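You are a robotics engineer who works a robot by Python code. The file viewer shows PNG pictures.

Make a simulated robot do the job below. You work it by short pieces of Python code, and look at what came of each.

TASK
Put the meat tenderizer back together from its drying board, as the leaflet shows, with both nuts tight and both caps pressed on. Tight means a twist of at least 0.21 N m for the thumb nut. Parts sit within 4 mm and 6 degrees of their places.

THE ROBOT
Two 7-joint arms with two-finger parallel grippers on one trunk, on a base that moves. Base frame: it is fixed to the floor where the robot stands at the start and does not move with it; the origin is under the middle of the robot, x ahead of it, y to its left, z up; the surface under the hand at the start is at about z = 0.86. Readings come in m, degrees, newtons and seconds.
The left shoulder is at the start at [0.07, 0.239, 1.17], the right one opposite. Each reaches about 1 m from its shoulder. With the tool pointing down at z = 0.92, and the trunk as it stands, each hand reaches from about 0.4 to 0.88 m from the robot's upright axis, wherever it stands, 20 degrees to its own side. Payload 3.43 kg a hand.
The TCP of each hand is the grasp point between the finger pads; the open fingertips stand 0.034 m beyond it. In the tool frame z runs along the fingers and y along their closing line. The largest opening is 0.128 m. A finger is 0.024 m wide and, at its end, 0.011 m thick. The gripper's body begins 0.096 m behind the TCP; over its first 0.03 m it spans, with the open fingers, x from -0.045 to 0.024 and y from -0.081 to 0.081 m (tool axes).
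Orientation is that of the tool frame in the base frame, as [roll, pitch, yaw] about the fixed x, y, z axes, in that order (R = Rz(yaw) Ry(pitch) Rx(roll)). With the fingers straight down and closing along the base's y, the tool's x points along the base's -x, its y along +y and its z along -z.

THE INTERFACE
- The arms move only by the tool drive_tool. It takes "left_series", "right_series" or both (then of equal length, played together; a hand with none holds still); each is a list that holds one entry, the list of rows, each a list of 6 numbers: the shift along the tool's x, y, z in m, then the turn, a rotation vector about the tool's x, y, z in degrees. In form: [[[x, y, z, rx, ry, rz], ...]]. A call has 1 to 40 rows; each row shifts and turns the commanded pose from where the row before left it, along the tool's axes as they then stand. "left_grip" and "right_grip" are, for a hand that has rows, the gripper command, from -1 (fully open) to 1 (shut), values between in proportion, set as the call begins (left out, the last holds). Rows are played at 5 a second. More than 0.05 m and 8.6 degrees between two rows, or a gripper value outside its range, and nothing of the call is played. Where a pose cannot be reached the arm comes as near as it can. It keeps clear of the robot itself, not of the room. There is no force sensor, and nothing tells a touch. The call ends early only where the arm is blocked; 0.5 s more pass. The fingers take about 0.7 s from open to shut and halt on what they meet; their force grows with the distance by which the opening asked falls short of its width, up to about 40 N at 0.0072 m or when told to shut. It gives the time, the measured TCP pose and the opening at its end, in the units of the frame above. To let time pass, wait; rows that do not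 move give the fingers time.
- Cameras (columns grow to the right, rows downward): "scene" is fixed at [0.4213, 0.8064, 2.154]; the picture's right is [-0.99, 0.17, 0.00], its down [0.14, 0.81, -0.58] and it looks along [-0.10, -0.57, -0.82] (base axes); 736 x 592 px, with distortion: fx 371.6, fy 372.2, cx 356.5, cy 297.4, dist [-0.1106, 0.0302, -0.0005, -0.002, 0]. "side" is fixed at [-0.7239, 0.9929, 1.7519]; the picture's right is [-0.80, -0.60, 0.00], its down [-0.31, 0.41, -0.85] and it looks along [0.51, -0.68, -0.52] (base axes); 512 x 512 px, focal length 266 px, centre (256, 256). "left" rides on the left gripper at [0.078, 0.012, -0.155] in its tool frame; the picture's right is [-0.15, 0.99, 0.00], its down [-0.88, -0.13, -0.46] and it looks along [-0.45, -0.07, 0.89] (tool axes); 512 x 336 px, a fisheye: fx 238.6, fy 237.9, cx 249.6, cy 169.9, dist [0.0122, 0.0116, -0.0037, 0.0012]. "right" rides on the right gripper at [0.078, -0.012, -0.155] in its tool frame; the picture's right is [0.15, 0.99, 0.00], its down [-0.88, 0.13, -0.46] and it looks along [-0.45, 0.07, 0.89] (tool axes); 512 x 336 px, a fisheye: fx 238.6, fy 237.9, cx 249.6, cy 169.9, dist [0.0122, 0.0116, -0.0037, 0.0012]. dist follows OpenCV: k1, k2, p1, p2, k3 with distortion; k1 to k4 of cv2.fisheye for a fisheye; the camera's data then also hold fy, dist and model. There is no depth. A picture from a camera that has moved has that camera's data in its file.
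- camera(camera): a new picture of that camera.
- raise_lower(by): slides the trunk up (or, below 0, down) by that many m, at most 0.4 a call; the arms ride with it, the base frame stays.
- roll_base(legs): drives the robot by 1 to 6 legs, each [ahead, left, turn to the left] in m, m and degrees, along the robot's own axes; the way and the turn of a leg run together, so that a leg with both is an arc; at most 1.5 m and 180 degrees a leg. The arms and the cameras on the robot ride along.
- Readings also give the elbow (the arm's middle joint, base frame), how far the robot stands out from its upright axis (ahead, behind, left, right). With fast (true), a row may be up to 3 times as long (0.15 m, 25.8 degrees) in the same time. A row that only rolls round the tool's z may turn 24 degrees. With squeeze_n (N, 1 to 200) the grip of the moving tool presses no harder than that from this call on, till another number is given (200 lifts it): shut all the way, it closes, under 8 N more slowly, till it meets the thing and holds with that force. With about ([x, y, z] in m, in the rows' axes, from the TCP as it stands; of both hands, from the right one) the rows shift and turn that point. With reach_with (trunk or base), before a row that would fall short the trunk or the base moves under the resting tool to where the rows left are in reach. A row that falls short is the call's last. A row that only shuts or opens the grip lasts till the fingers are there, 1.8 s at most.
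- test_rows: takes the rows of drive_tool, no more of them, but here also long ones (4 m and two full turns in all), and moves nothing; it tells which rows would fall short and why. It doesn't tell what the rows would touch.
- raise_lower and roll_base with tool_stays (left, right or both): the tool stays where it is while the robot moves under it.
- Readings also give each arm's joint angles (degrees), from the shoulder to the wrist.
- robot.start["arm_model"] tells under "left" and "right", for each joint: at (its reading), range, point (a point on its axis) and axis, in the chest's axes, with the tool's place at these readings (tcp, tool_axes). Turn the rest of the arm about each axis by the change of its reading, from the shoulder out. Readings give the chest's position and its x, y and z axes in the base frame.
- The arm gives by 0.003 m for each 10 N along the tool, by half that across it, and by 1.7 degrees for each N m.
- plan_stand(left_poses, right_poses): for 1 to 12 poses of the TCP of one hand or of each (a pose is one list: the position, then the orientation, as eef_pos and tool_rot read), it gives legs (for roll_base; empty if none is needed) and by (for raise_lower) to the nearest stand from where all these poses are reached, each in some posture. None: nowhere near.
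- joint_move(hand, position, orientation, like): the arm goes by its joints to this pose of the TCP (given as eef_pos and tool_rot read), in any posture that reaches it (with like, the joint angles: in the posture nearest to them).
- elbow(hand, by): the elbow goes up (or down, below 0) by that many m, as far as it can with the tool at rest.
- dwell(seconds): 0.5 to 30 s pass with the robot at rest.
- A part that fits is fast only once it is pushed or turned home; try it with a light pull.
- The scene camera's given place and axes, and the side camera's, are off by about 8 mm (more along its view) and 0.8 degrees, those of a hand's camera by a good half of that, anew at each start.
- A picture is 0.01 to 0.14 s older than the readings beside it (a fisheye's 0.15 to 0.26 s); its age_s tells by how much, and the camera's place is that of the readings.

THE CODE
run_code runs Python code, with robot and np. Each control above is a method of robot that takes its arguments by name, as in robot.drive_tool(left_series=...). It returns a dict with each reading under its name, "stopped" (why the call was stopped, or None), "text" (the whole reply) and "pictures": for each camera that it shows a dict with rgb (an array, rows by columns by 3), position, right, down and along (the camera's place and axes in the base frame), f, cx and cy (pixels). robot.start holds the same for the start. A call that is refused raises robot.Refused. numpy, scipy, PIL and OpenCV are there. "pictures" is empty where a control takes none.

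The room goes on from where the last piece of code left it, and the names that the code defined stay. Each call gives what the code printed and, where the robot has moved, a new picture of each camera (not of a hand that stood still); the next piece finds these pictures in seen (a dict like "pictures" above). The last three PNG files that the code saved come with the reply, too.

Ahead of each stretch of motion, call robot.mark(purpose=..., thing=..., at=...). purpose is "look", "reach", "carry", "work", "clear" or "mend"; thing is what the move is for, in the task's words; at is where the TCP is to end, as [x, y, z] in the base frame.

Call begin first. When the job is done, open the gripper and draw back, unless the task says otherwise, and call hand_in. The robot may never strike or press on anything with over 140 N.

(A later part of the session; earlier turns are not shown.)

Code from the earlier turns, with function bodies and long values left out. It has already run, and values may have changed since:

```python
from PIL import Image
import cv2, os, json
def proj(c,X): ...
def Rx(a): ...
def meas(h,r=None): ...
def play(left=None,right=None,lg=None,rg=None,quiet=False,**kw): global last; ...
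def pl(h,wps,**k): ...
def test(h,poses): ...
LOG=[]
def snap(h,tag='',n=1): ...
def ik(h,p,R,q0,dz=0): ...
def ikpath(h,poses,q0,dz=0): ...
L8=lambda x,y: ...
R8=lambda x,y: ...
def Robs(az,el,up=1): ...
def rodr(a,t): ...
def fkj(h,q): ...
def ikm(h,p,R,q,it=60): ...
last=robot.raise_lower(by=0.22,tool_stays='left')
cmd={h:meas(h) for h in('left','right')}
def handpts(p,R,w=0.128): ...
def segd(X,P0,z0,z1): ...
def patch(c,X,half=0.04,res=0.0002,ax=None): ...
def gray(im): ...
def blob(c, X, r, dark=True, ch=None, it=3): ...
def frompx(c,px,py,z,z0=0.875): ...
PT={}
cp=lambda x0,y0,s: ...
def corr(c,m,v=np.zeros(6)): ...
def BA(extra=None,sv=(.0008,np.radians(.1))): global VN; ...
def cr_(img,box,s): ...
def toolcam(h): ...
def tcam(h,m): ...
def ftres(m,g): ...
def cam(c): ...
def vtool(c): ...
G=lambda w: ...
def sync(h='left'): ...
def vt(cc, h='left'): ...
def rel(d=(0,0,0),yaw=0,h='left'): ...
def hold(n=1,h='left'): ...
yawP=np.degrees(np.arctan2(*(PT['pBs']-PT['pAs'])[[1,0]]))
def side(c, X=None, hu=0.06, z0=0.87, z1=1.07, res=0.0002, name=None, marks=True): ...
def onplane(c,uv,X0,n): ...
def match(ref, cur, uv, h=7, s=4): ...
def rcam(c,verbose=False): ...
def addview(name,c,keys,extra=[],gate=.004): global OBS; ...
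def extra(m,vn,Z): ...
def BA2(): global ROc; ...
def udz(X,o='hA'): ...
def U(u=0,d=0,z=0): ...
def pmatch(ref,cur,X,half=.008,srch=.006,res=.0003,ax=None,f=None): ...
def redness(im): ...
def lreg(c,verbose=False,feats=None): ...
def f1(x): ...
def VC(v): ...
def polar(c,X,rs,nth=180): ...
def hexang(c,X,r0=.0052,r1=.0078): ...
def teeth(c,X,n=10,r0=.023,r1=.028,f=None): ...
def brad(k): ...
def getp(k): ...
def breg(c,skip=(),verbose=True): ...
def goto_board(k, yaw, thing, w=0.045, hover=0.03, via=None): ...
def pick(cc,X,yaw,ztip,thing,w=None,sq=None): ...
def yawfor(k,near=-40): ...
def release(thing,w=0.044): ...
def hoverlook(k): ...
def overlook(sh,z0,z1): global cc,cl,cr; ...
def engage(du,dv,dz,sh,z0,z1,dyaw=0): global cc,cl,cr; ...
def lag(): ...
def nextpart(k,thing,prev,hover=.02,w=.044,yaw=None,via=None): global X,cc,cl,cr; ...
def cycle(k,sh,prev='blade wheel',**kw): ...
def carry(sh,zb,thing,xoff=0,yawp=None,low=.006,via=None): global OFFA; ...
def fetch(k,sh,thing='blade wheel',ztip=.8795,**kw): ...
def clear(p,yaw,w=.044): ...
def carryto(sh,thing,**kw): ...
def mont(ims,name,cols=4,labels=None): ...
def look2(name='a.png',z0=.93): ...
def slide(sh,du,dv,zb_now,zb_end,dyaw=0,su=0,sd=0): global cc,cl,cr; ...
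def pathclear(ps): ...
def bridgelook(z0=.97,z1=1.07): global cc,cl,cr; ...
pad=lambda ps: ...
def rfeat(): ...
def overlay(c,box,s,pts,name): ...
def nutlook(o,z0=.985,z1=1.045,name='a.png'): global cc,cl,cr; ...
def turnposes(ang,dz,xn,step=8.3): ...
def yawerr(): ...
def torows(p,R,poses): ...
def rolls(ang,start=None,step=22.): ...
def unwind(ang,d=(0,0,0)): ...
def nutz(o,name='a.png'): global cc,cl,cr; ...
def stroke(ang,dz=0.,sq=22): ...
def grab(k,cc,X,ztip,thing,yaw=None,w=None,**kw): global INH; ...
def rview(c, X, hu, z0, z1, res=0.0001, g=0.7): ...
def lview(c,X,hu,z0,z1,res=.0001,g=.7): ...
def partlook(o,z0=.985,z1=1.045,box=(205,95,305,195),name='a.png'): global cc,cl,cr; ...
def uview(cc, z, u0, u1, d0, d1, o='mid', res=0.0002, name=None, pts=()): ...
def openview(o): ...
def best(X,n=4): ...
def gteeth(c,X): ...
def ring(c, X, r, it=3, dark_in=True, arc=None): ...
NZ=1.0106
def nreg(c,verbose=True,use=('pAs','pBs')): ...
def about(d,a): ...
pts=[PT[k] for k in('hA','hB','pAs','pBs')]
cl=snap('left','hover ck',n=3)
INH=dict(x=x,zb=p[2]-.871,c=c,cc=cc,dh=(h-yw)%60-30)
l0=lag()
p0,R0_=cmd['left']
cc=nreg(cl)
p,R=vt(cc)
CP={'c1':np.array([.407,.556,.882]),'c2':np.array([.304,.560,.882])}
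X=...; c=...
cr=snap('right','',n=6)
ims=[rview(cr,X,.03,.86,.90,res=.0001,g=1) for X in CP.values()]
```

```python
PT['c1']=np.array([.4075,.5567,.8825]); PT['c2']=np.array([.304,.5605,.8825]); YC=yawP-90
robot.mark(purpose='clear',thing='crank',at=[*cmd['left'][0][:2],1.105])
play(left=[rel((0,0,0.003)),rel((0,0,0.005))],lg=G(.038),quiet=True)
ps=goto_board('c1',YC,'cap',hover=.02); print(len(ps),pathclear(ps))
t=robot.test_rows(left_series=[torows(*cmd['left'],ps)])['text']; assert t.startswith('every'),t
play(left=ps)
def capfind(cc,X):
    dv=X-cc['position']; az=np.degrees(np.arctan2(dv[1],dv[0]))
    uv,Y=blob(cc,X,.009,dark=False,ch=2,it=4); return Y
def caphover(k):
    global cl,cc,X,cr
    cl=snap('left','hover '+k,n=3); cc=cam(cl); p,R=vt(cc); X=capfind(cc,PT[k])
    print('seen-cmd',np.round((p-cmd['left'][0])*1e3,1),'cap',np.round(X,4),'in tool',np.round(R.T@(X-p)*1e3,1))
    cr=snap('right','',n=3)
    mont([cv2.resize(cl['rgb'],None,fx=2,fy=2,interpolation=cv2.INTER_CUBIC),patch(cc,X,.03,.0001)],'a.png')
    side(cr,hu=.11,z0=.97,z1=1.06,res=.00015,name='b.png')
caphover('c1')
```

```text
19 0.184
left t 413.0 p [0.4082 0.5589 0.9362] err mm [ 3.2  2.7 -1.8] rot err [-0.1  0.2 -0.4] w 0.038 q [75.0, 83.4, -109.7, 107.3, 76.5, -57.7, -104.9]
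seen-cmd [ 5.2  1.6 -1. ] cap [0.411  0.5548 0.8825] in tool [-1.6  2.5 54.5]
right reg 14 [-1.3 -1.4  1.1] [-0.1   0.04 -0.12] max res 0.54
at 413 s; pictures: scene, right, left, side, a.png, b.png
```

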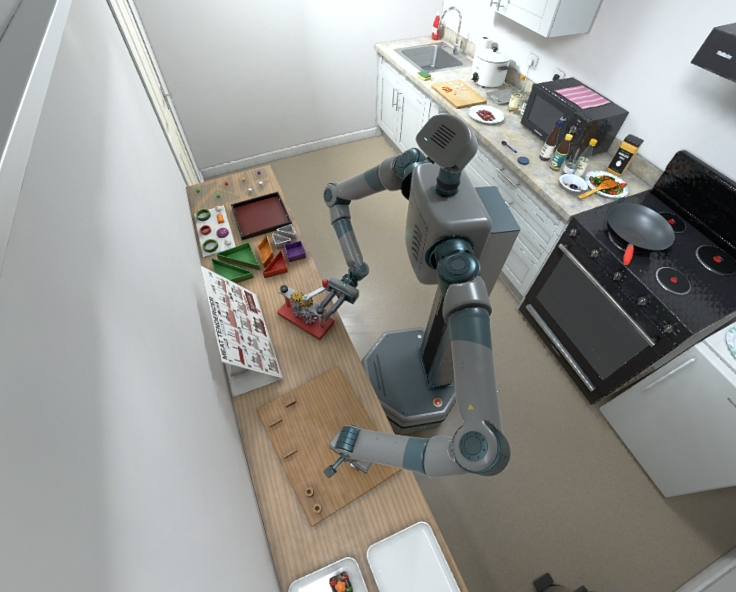

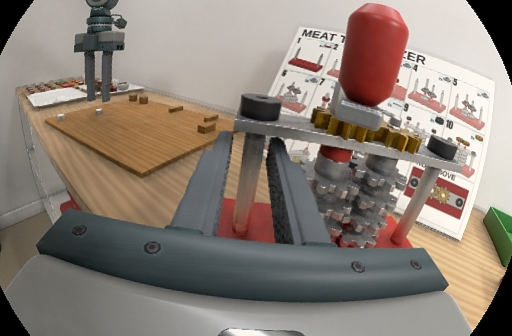

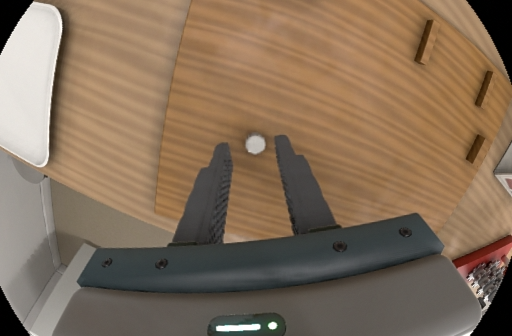

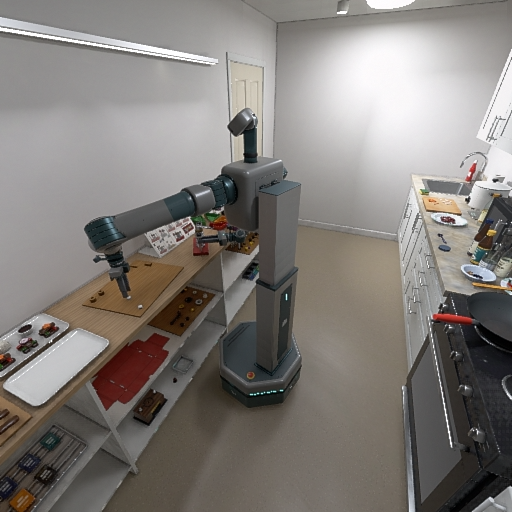

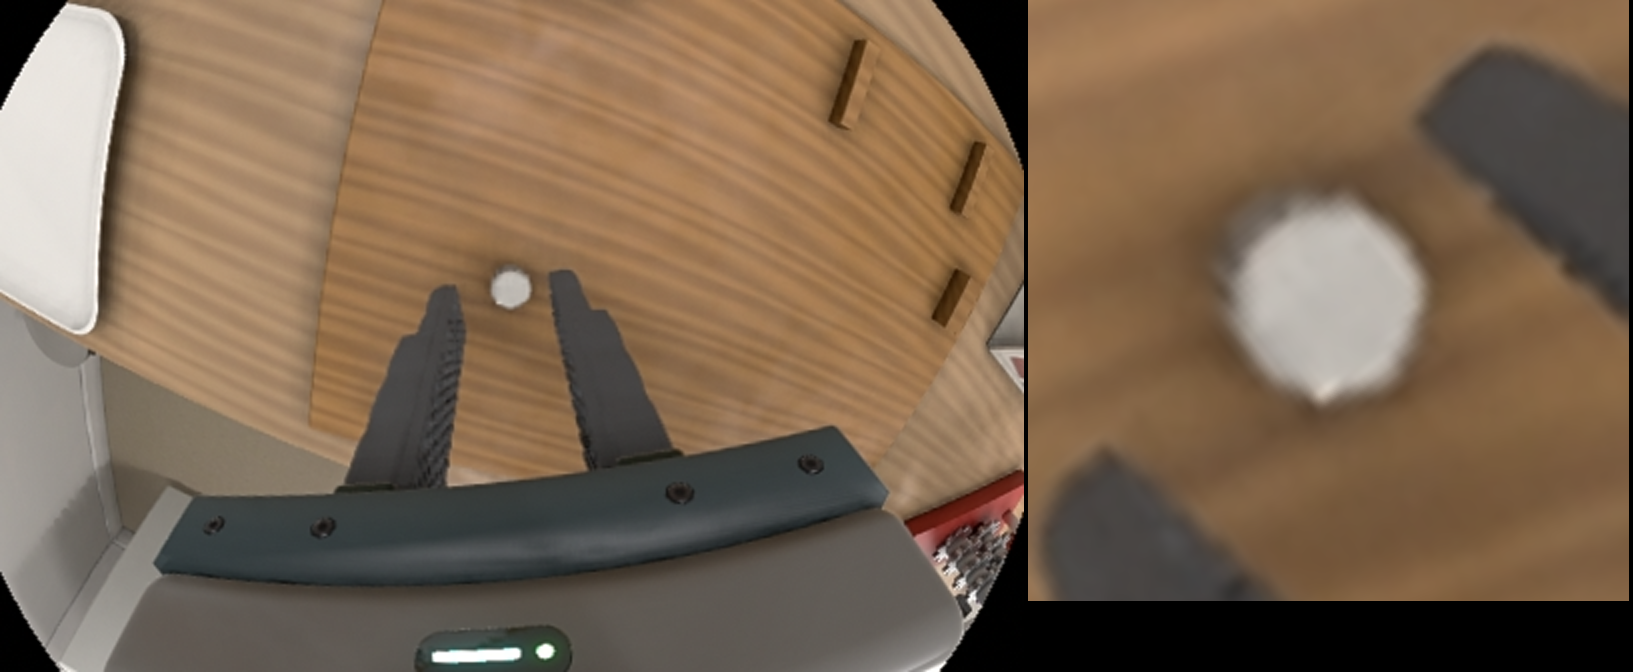

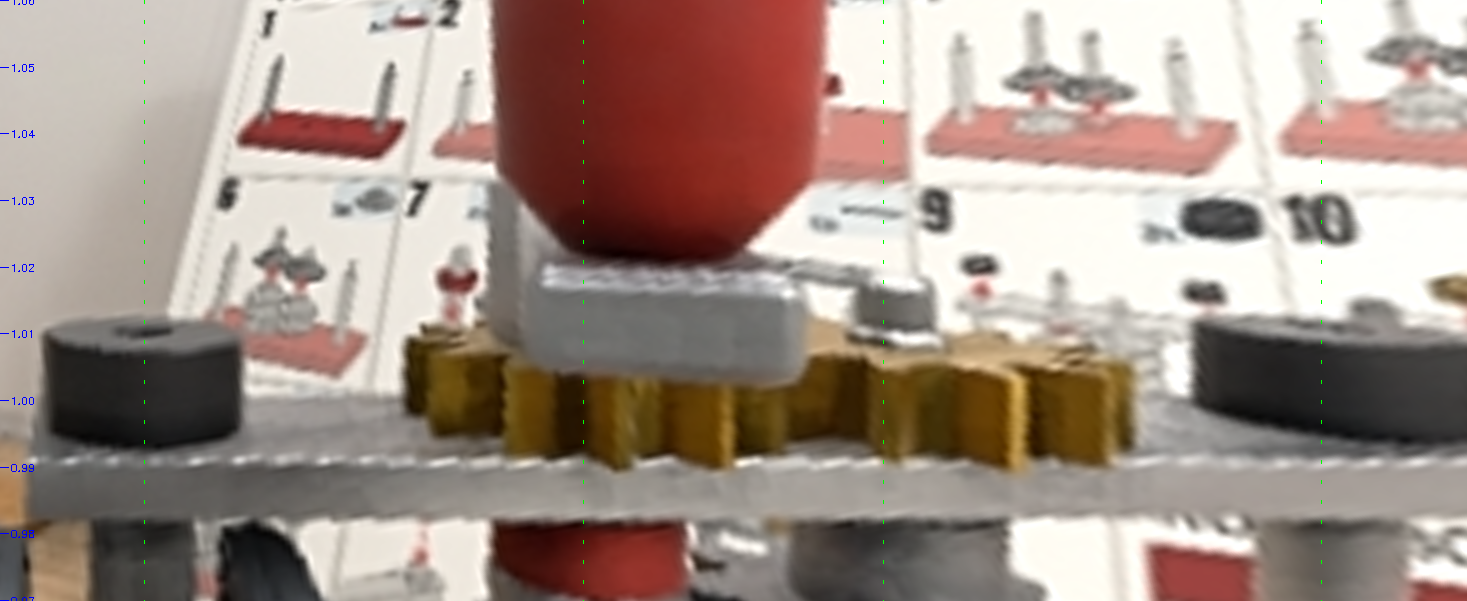

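```python
def capgrab(k):
    global INH,c
    c=pick(cc,X,YC,.8732,'cap',w=.034)
    r=play(left=hold(1),lg=1)
    c=snap('left','holding '+k,n=3); c2=cam(c); p,R=vt(c2); Y=capfind(c2,X); x=R.T@(Y-p)
    print('in hand',np.round(x*1e3,1),'tcp z',round(p[2],4),'meas z',meas('left')[0][2])
    INH=dict(x=x,zb=p[2]-.871,c=c,cc=c2)
    mont([cr_(c['rgb'],(215,115,295,195),8),patch(c2,Y,.03,.0001)],'c.png')
capgrab('c1')
assert .015<last['left_gripper_width']<.022
ps=carry('B',INH['zb'],'cap',xoff=INH['x'][0],yawp=YC,low=.005); print(len(ps),pathclear(ps))
t=robot.test_rows(left_series=[torows(*cmd['left'],ps)])['text']; assert t.startswith('every'),t
play(left=ps)
partlook('hB',.995,1.055,box=(205,105,305,205))
cc=nreg(cl); p,R=vt(cc); print('nreg part',udz(p+R@INH['x'],'hB'))
uview(cc,NZ,-.125,.125,-.04,.04,res=.00014,pts=pts,name='b.png')
```

```text
move [  0.8  -3.1 -29.8] turn 0.3
left t 414.7 p [0.4105 0.5544 0.907 ] err mm [ 4.7  1.3 -1.2] rot err [-0.4 -0.1 -0.8] w 0.0176 q [71.7, 81.0, -110.7, 104.8, 75.1, -53.2, -103.7]
in hand [ 1.5  0.7 24. ] tcp z 0.9065 meas z 0.907
21 0.134
left t 420.1 p [ 0.5354 -0.0481  1.0593] err mm [-1.   2.6  0.1] rot err [-0.1  0.1 -0.3] w 0.0176 q [86.6, 10.3, -99.9, 99.2, 84.9, -80.0, -43.3]
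part [  -0.5    4.6 1034.7] yaw -132.8 lag 0.1
right reg 13 [ 0.2 -0.4 -0.5] [-0.01 -0.02 -0.03] max res 2.72
rview right dir (u,d) [ 0.83 -0.56]
nut reg [0.  3.7 0.3] [-0.08 -0.    0.21] [[-0.0, 0.01], [0.0, 0.03]]
nreg part [  -1.     1.  1036.3]
at 420 s; pictures: scene, right, left, side, c.png, a.png, b.png
```

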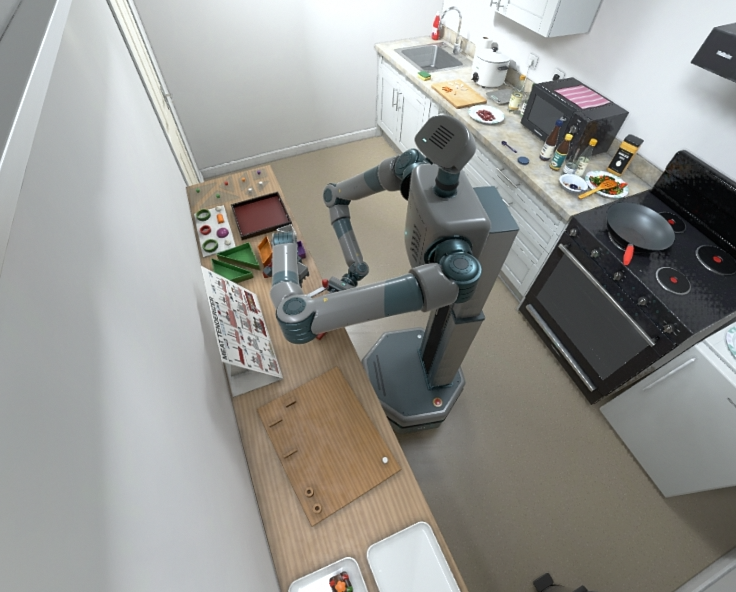

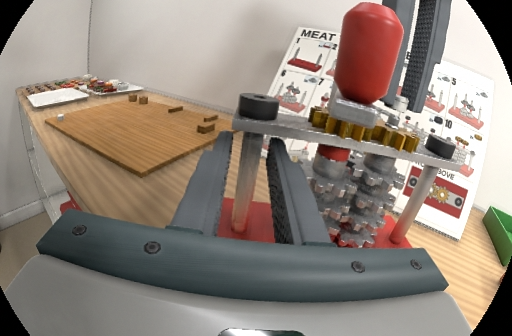

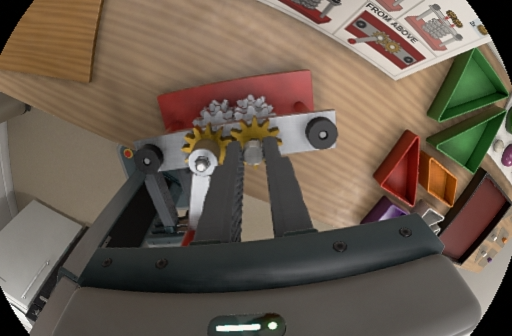

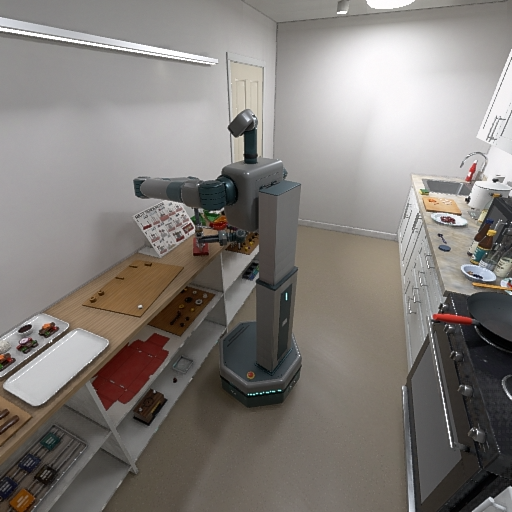

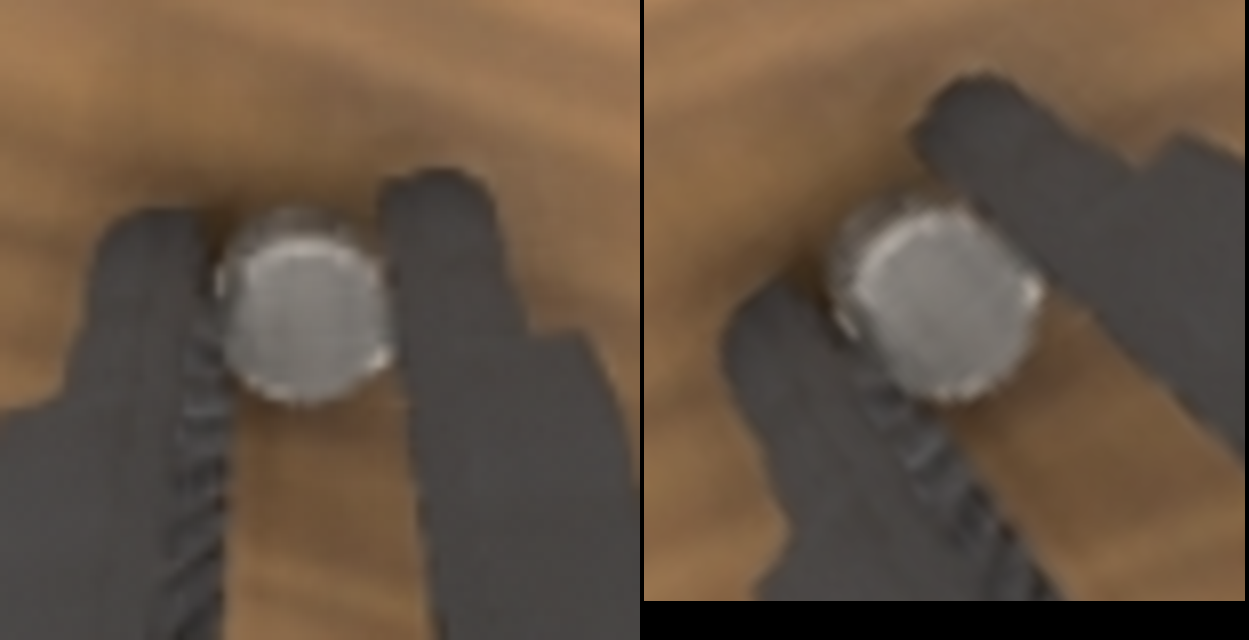

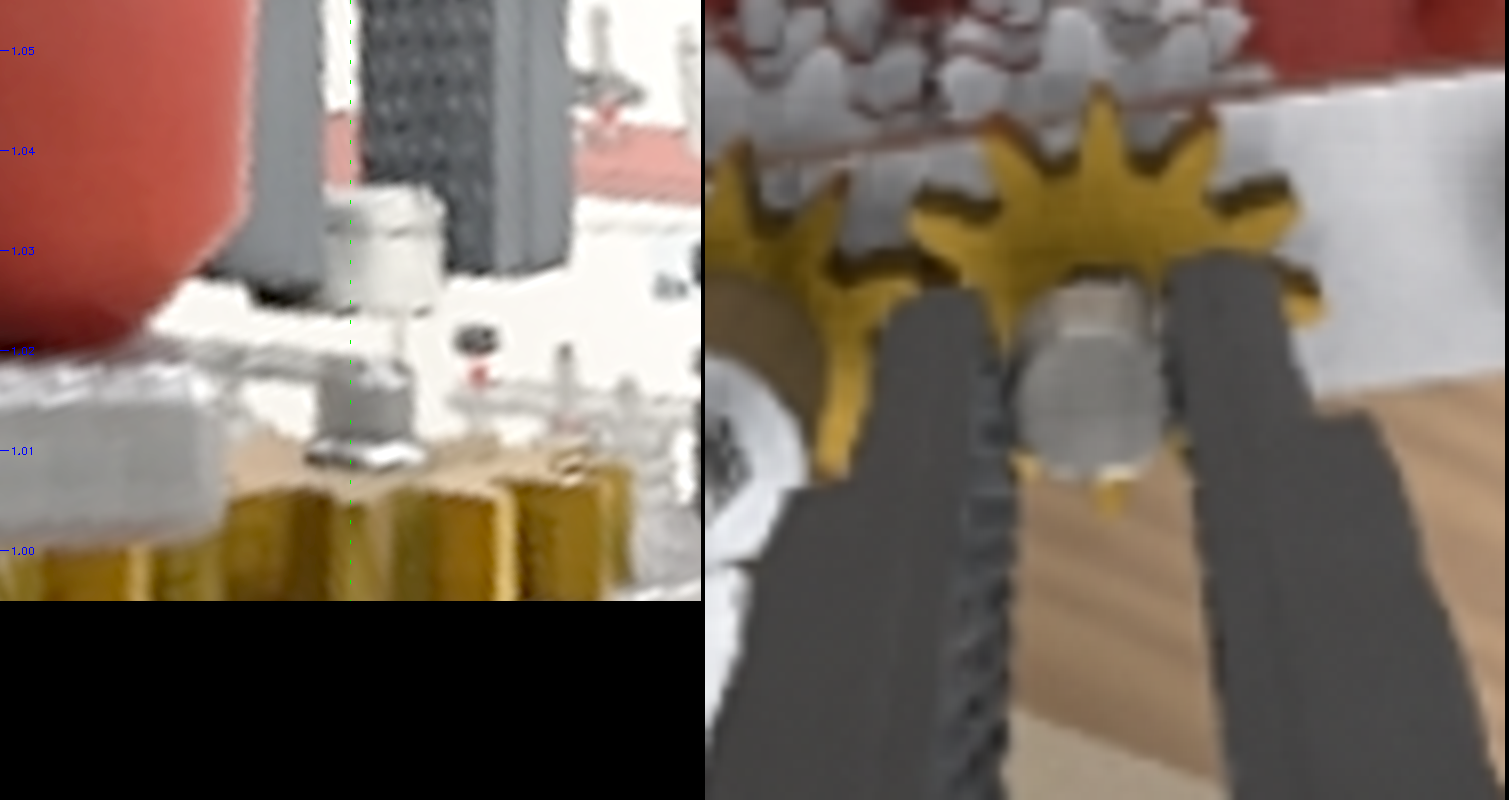

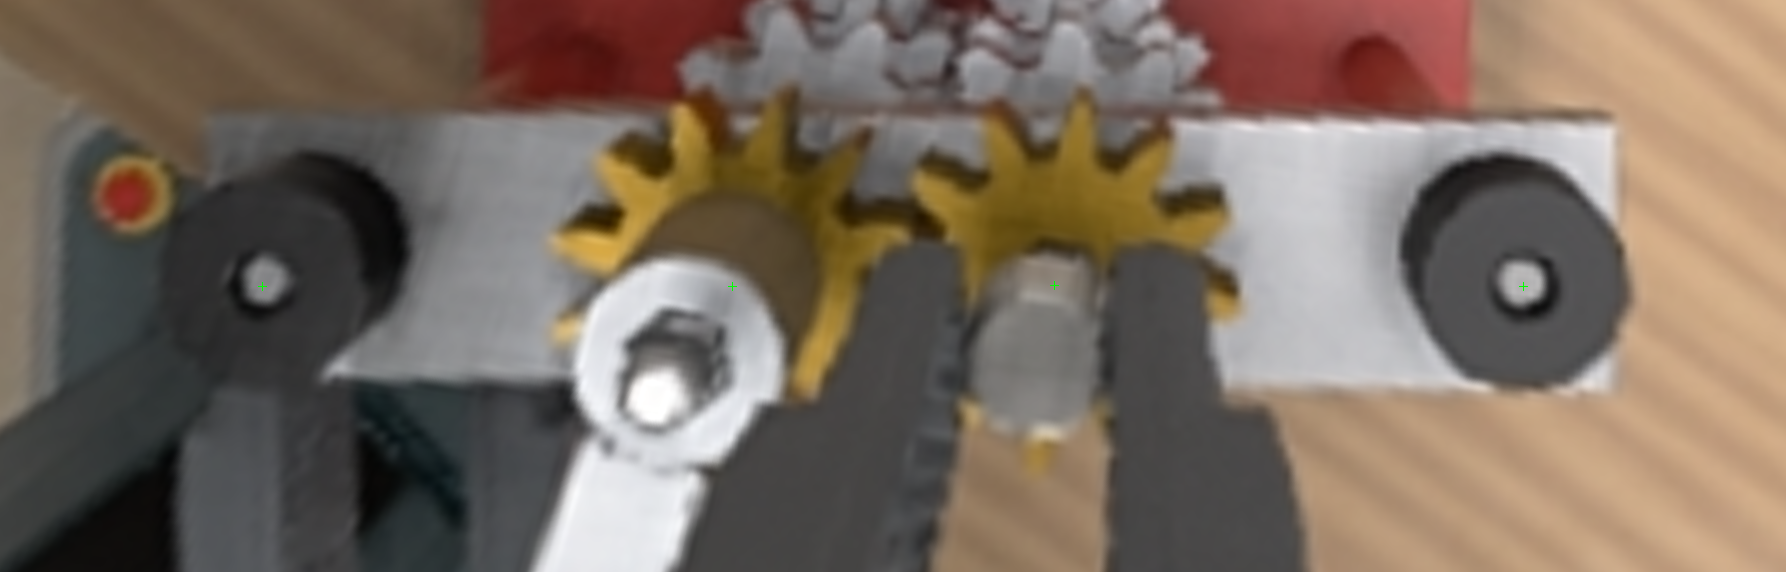

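```python
l0=lag()
play(left=pl('left',[rel(U(1.6,-1.2,-2)),rel(U(1.6,-1.2,-11))],v=0.003,rnd=.001))
print('lag',round(l0,1),round(lag(),1))
partlook('hB',.995,1.055,box=(205,105,305,205))
cc=nreg(cl); p,R=vt(cc); print('nreg part',udz(p+R@INH['x'],'hB'))
```

```text
left t 421.8 p [ 0.5353 -0.0512  1.0468] err mm [-1.5  1.4 -1.4] rot err [-0.1  0.1 -0.4] w 0.0176 q [85.6, 9.7, -100.4, 98.4, 83.9, -79.5, -43.3]
lag 0.1 -1.4
part [   1.1    1.8 1024.4] yaw -132.9 lag -1.4
right reg 13 [ 0.2 -0.5 -0.7] [ 0.01 -0.07 -0.03] max res 2.53
rview right dir (u,d) [ 0.83 -0.56]
nut reg [-0.4  2.7  1. ] [-0.06 -0.01 -0.03] [[0.01, 0.01], [-0.01, 0.02]]
nreg part [   0.1   -1.1 1024.8]
at 422 s; pictures: scene, left, side, a.png
```

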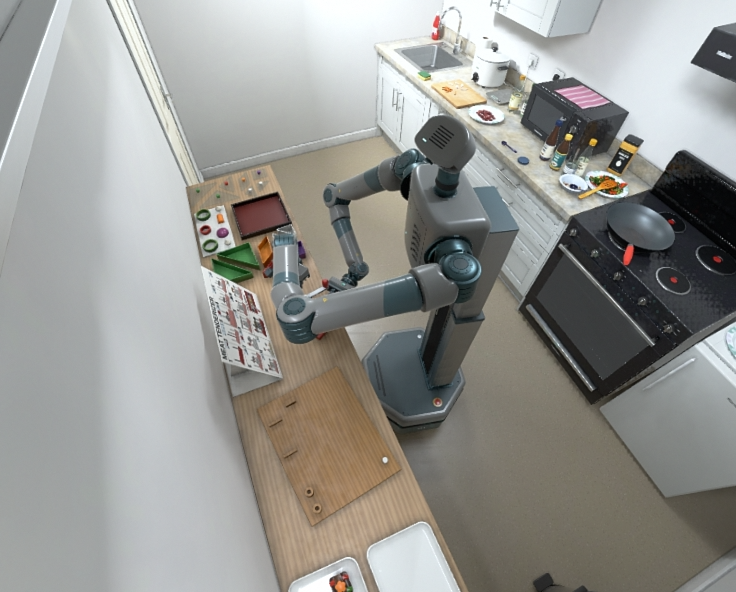

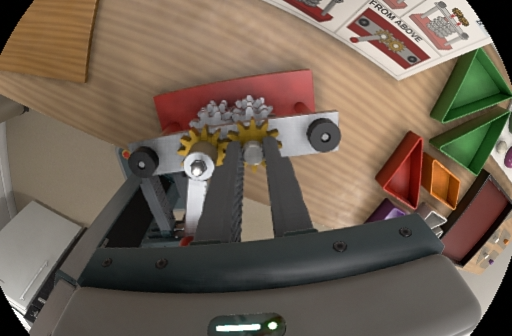

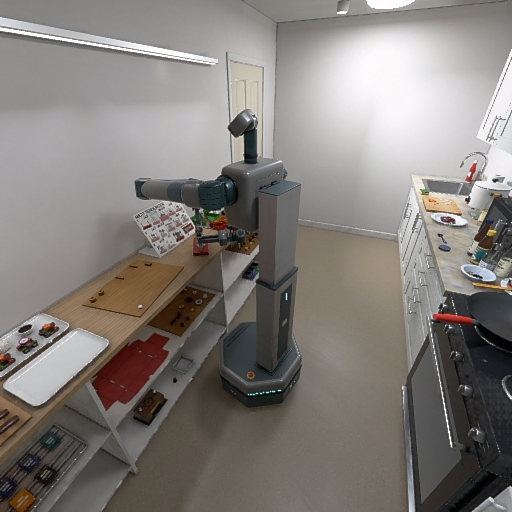

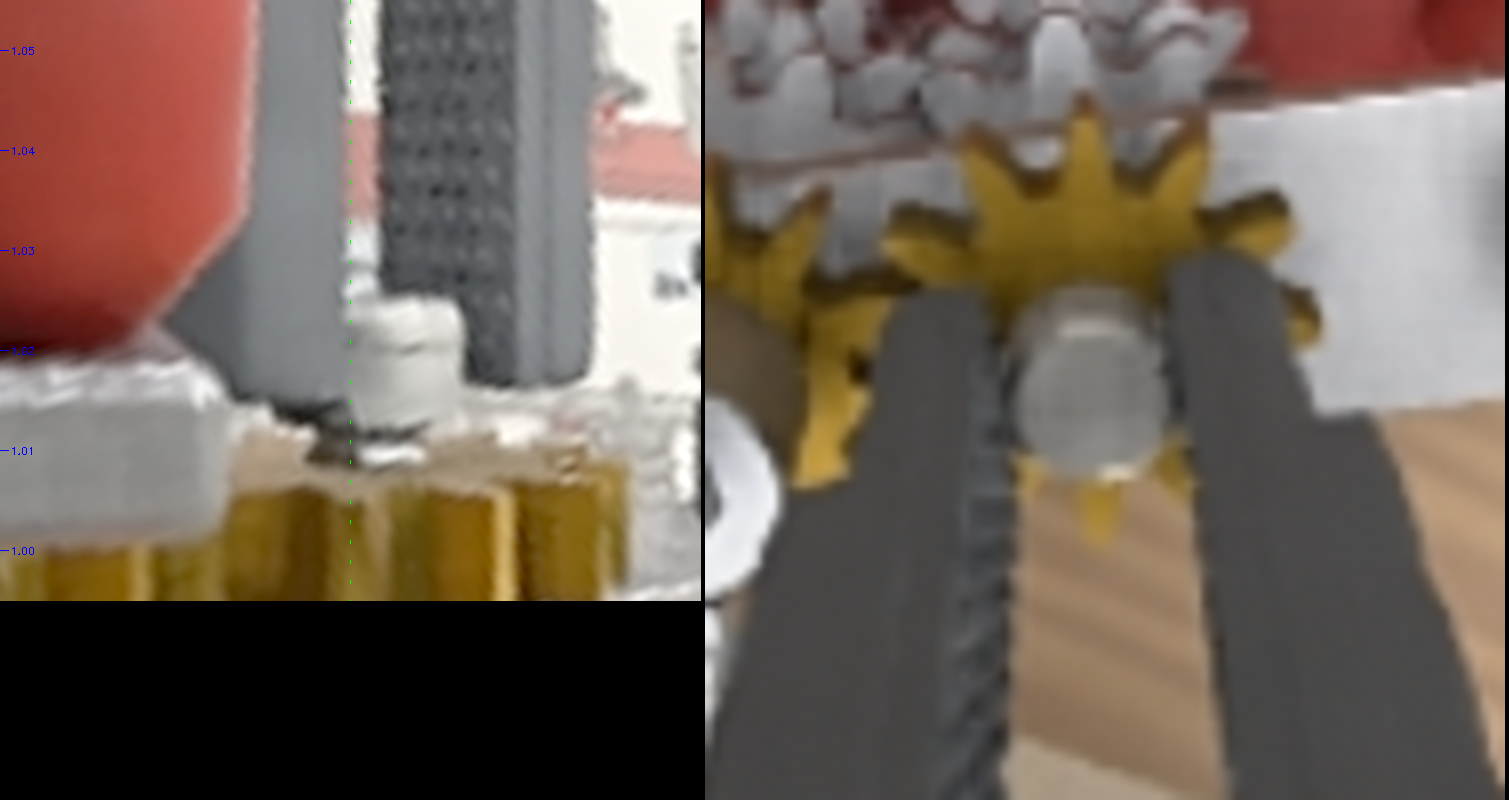

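```python
robot.mark(purpose='work',thing='cap',at=[*PT['hB'][:2],1.044])
CV=[rview(cr,PT['hB'],.018,1.0,1.032,res=.00006,g=1)]
def capview(o,z0):
    global cr,cl
    cr=snap('right','',n=4); cl=snap('left','',n=2); CV.append(rview(cr,PT[o],.018,z0,z0+.032,res=.00006,g=1))
    Image.fromarray(np.hstack(CV[-3:])).save('a.png'); print('lag',round(lag(),1),'cap px',np.round(proj(cam(cl),capfind(cam(cl),vt(cam(cl))[0]+vt(cam(cl))[1]@INH['x'])),1))
play(left=pl('left',[rel(U(0,0,-9))],v=0.003))
capview('hB',1.0)
```

```text
left t 423.1 p [ 0.5365 -0.0523  1.0466] err mm [-0.3  0.3  7.4] rot err [ 0.1 -0.4 -0.3] w 0.0176 q [85.4, 9.6, -100.5, 97.9, 83.5, -79.4, -43.6]
right reg 13 [-0.7 -0.5 -1.2] [ 0.04 -0.03 -0.08] max res 1.71
lag 7.4 cap px [253.  154.6]
at 423 s; pictures: scene, right, side, a.png
```

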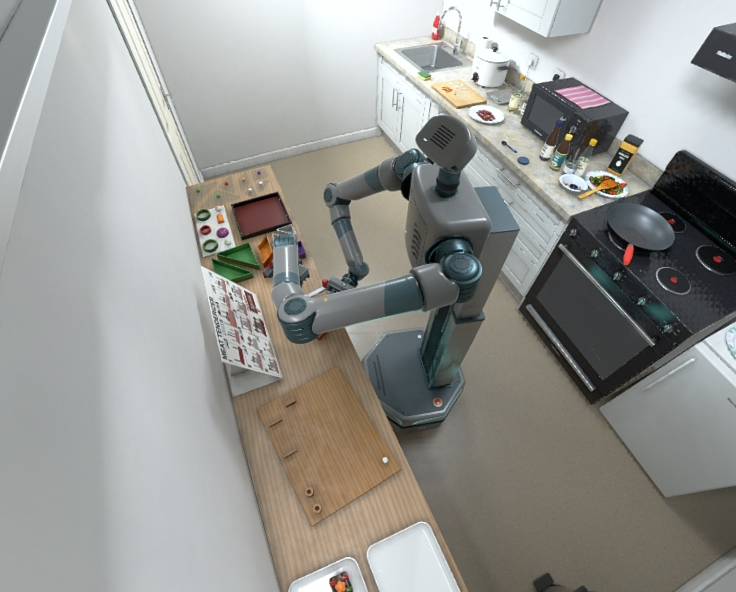

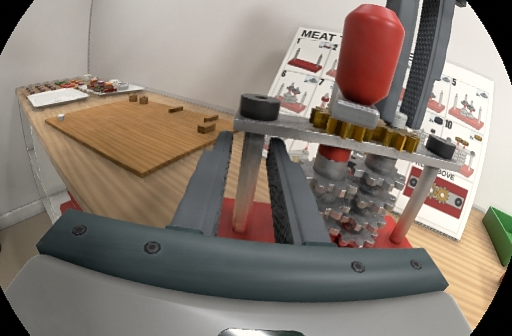

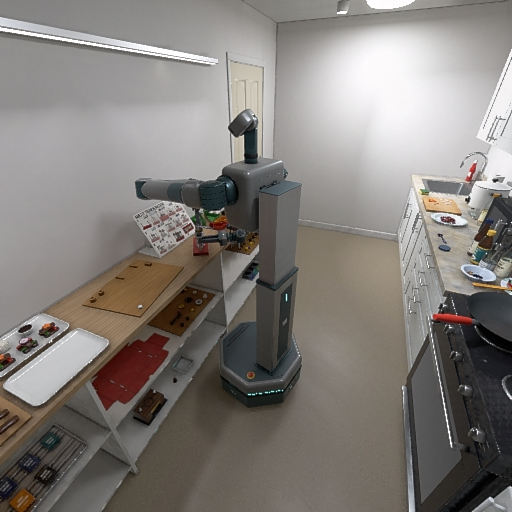

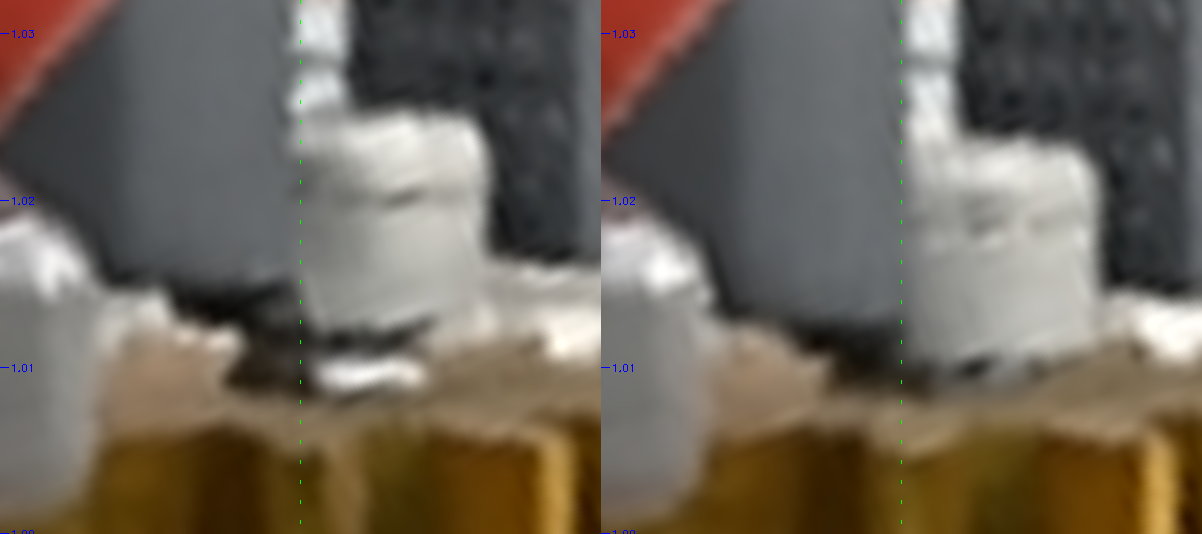

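```python
play(left=pl('left',[rel(U(0,0,-8))],v=0.003))
capview('hB',1.0)
```

```text
left t 424.2 p [ 0.5365 -0.0522  1.0464] err mm [-0.3  0.4 15.2] rot err [-0.1 -0.4 -0.3] w 0.0177 q [85.2, 9.6, -100.4, 97.5, 83.5, -79.4, -43.9]
right reg 12 [-1.2 -0.7 -1.5] [ 0.03 -0.01 -0.09] max res 1.22
lag 15.2 cap px [253.  154.7]
at 424 s; pictures: scene, right, side, a.png
```

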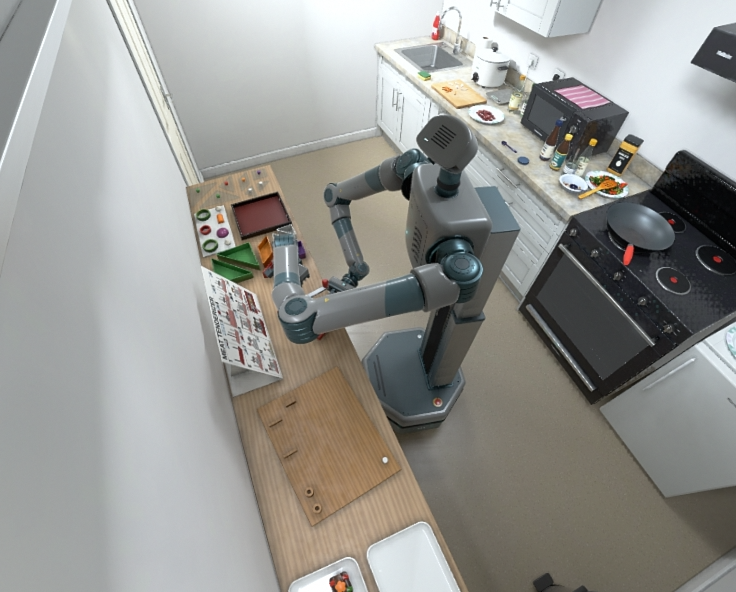

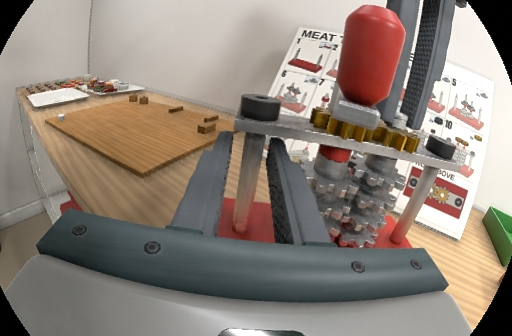

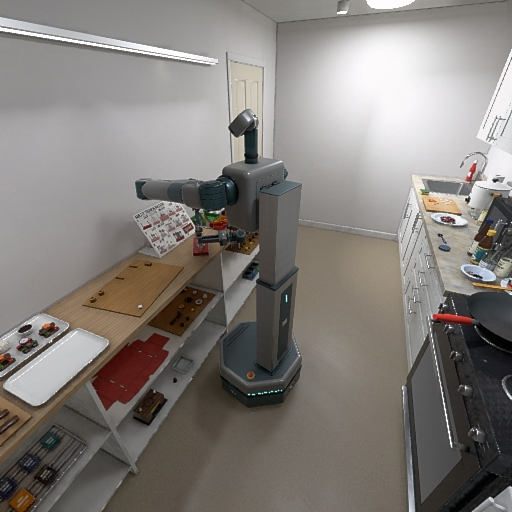

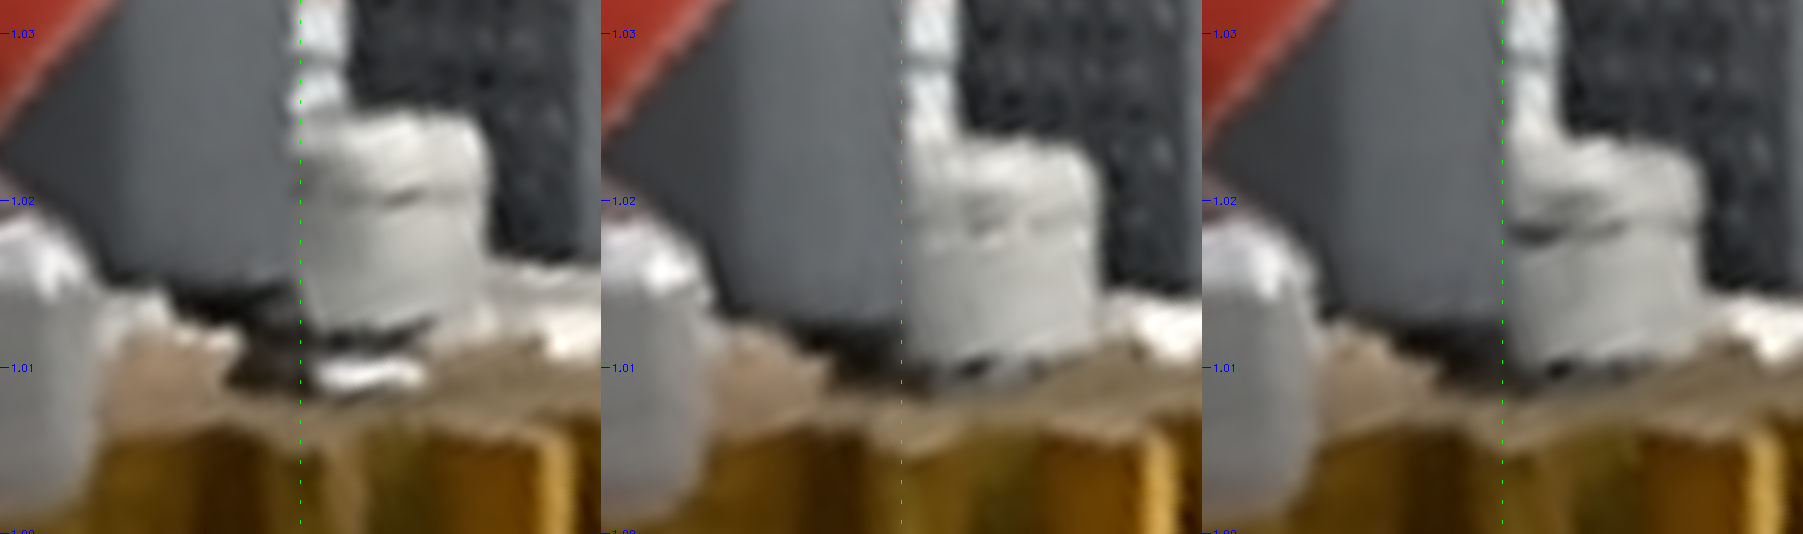

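```python
play(left=pl('left',[rel(U(0,0,18.7))],v=0.006))
capview('hB',1.0)
Image.fromarray(side(cr,hu=.07,z0=.88,z1=1.04,res=.0002)).save('b.png')
```

```text
left t 425.7 p [ 0.5361 -0.0515  1.0494] err mm [-0.7  1.1 -0.5] rot err [-0.3 -0.2 -0.3] w 0.0176 q [85.5, 9.8, -100.1, 98.6, 83.6, -79.8, -43.2]
right reg 12 [ 0.7 -0.9 -0.7] [-0.01 -0.08  0.02] max res 2.55
lag -0.5 cap px [253.  155.5]
at 426 s; pictures: scene, right, side, a.png, b.png
```

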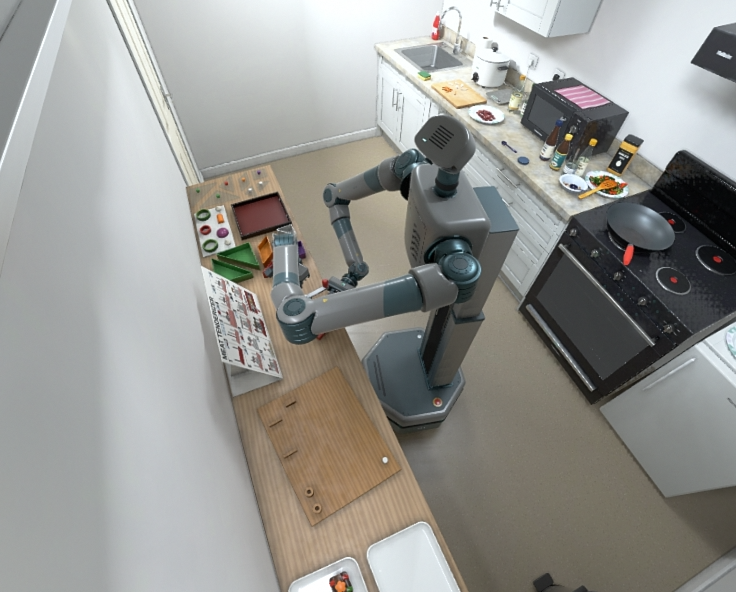

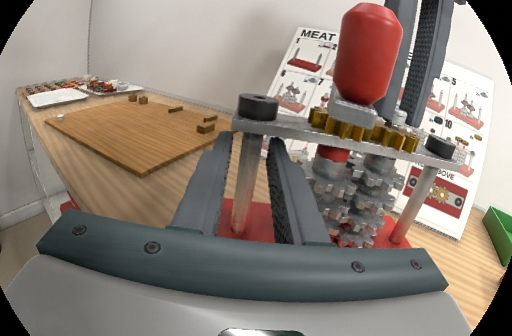

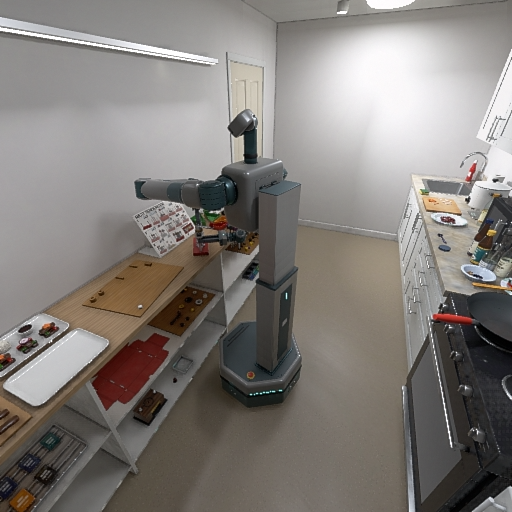

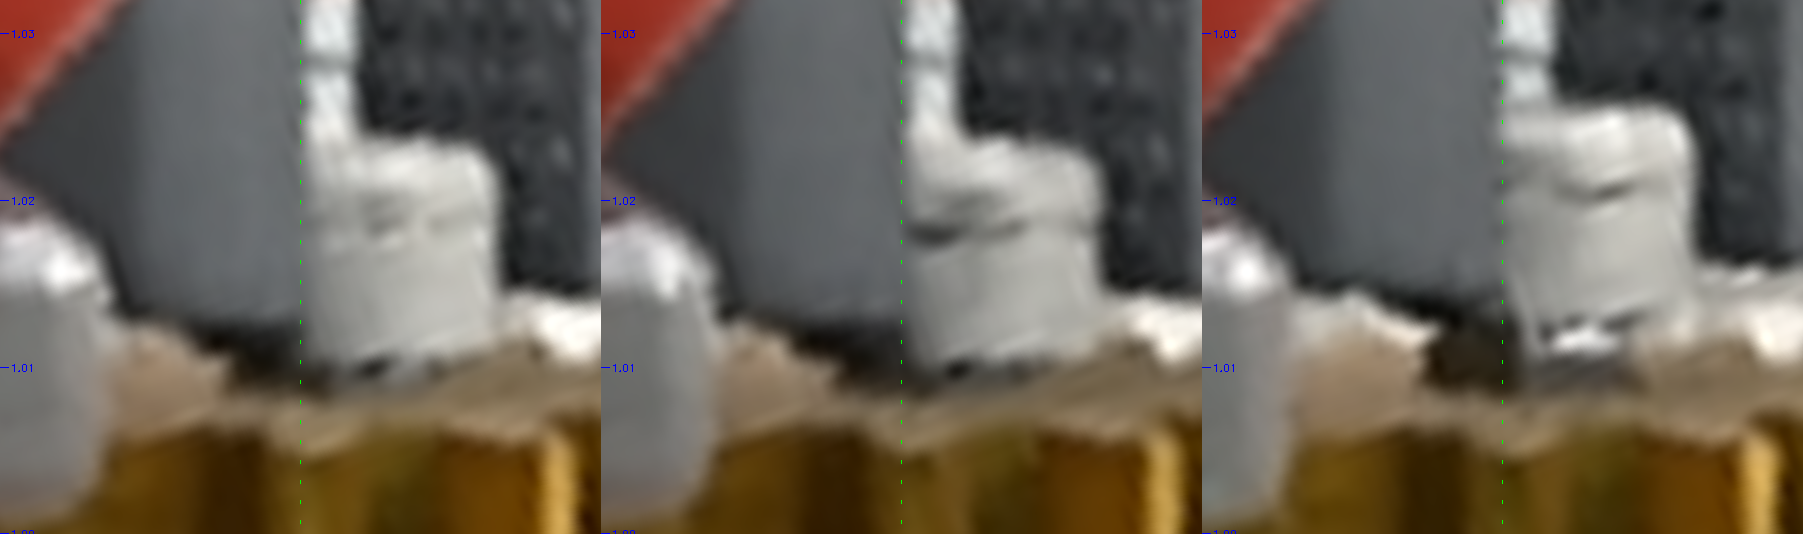

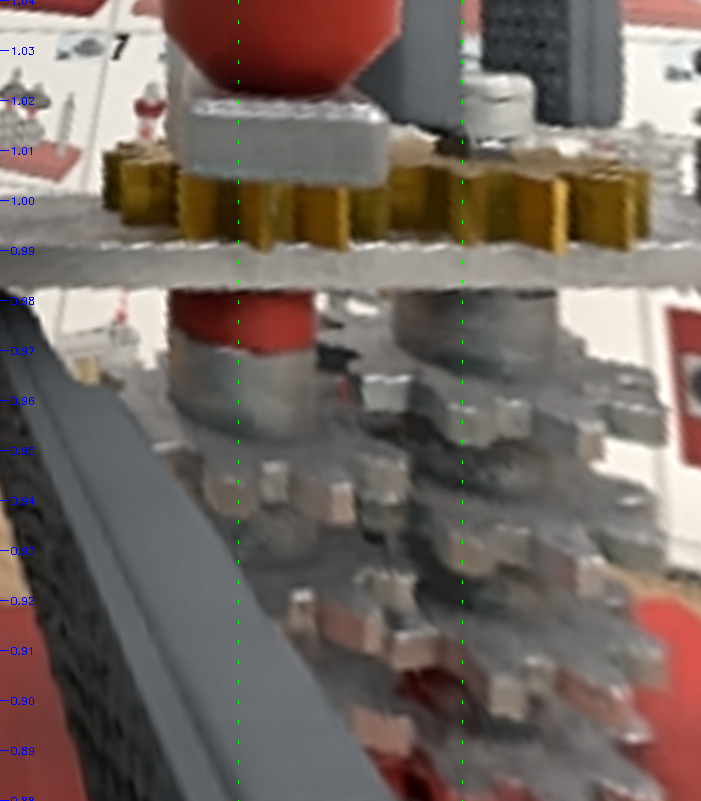

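```python
play(left=pl('left',[rel(U(0,0,-4.5))],v=0.004),quiet=True); print('lag',round(lag(),1))
robot.mark(purpose='clear',thing='cap',at=[*cmd['left'][0][:2],1.105])
play(left=[rel((0,0,0.0005)),rel((0,0,0.002))],lg=G(.030),quiet=True)
capview('hB',1.0)
ps=goto_board('c2',YC,'cap',hover=.02); print(len(ps),pathclear(ps))
pr=pl('right',[rel(U(0,-72,0),h='right'),rel(U(72,-85,10),h='right')],v=.02,rnd=.02,ease=2); print(len(pr))
test('left',ps); test('right',pr)
print(np.round(pr[-1][0],3))
```

```text
lag 0.9
right reg 12 [ 0.  -0.6 -1. ] [ 0.01 -0.07 -0.03] max res 2.32
lag -0.8 cap px [253.  153.4]
20 0.165
10
every row is in reach
every row is in reach
[ 0.434 -0.105  0.973]
at 427 s; pictures: scene, right, left, side, a.png
```

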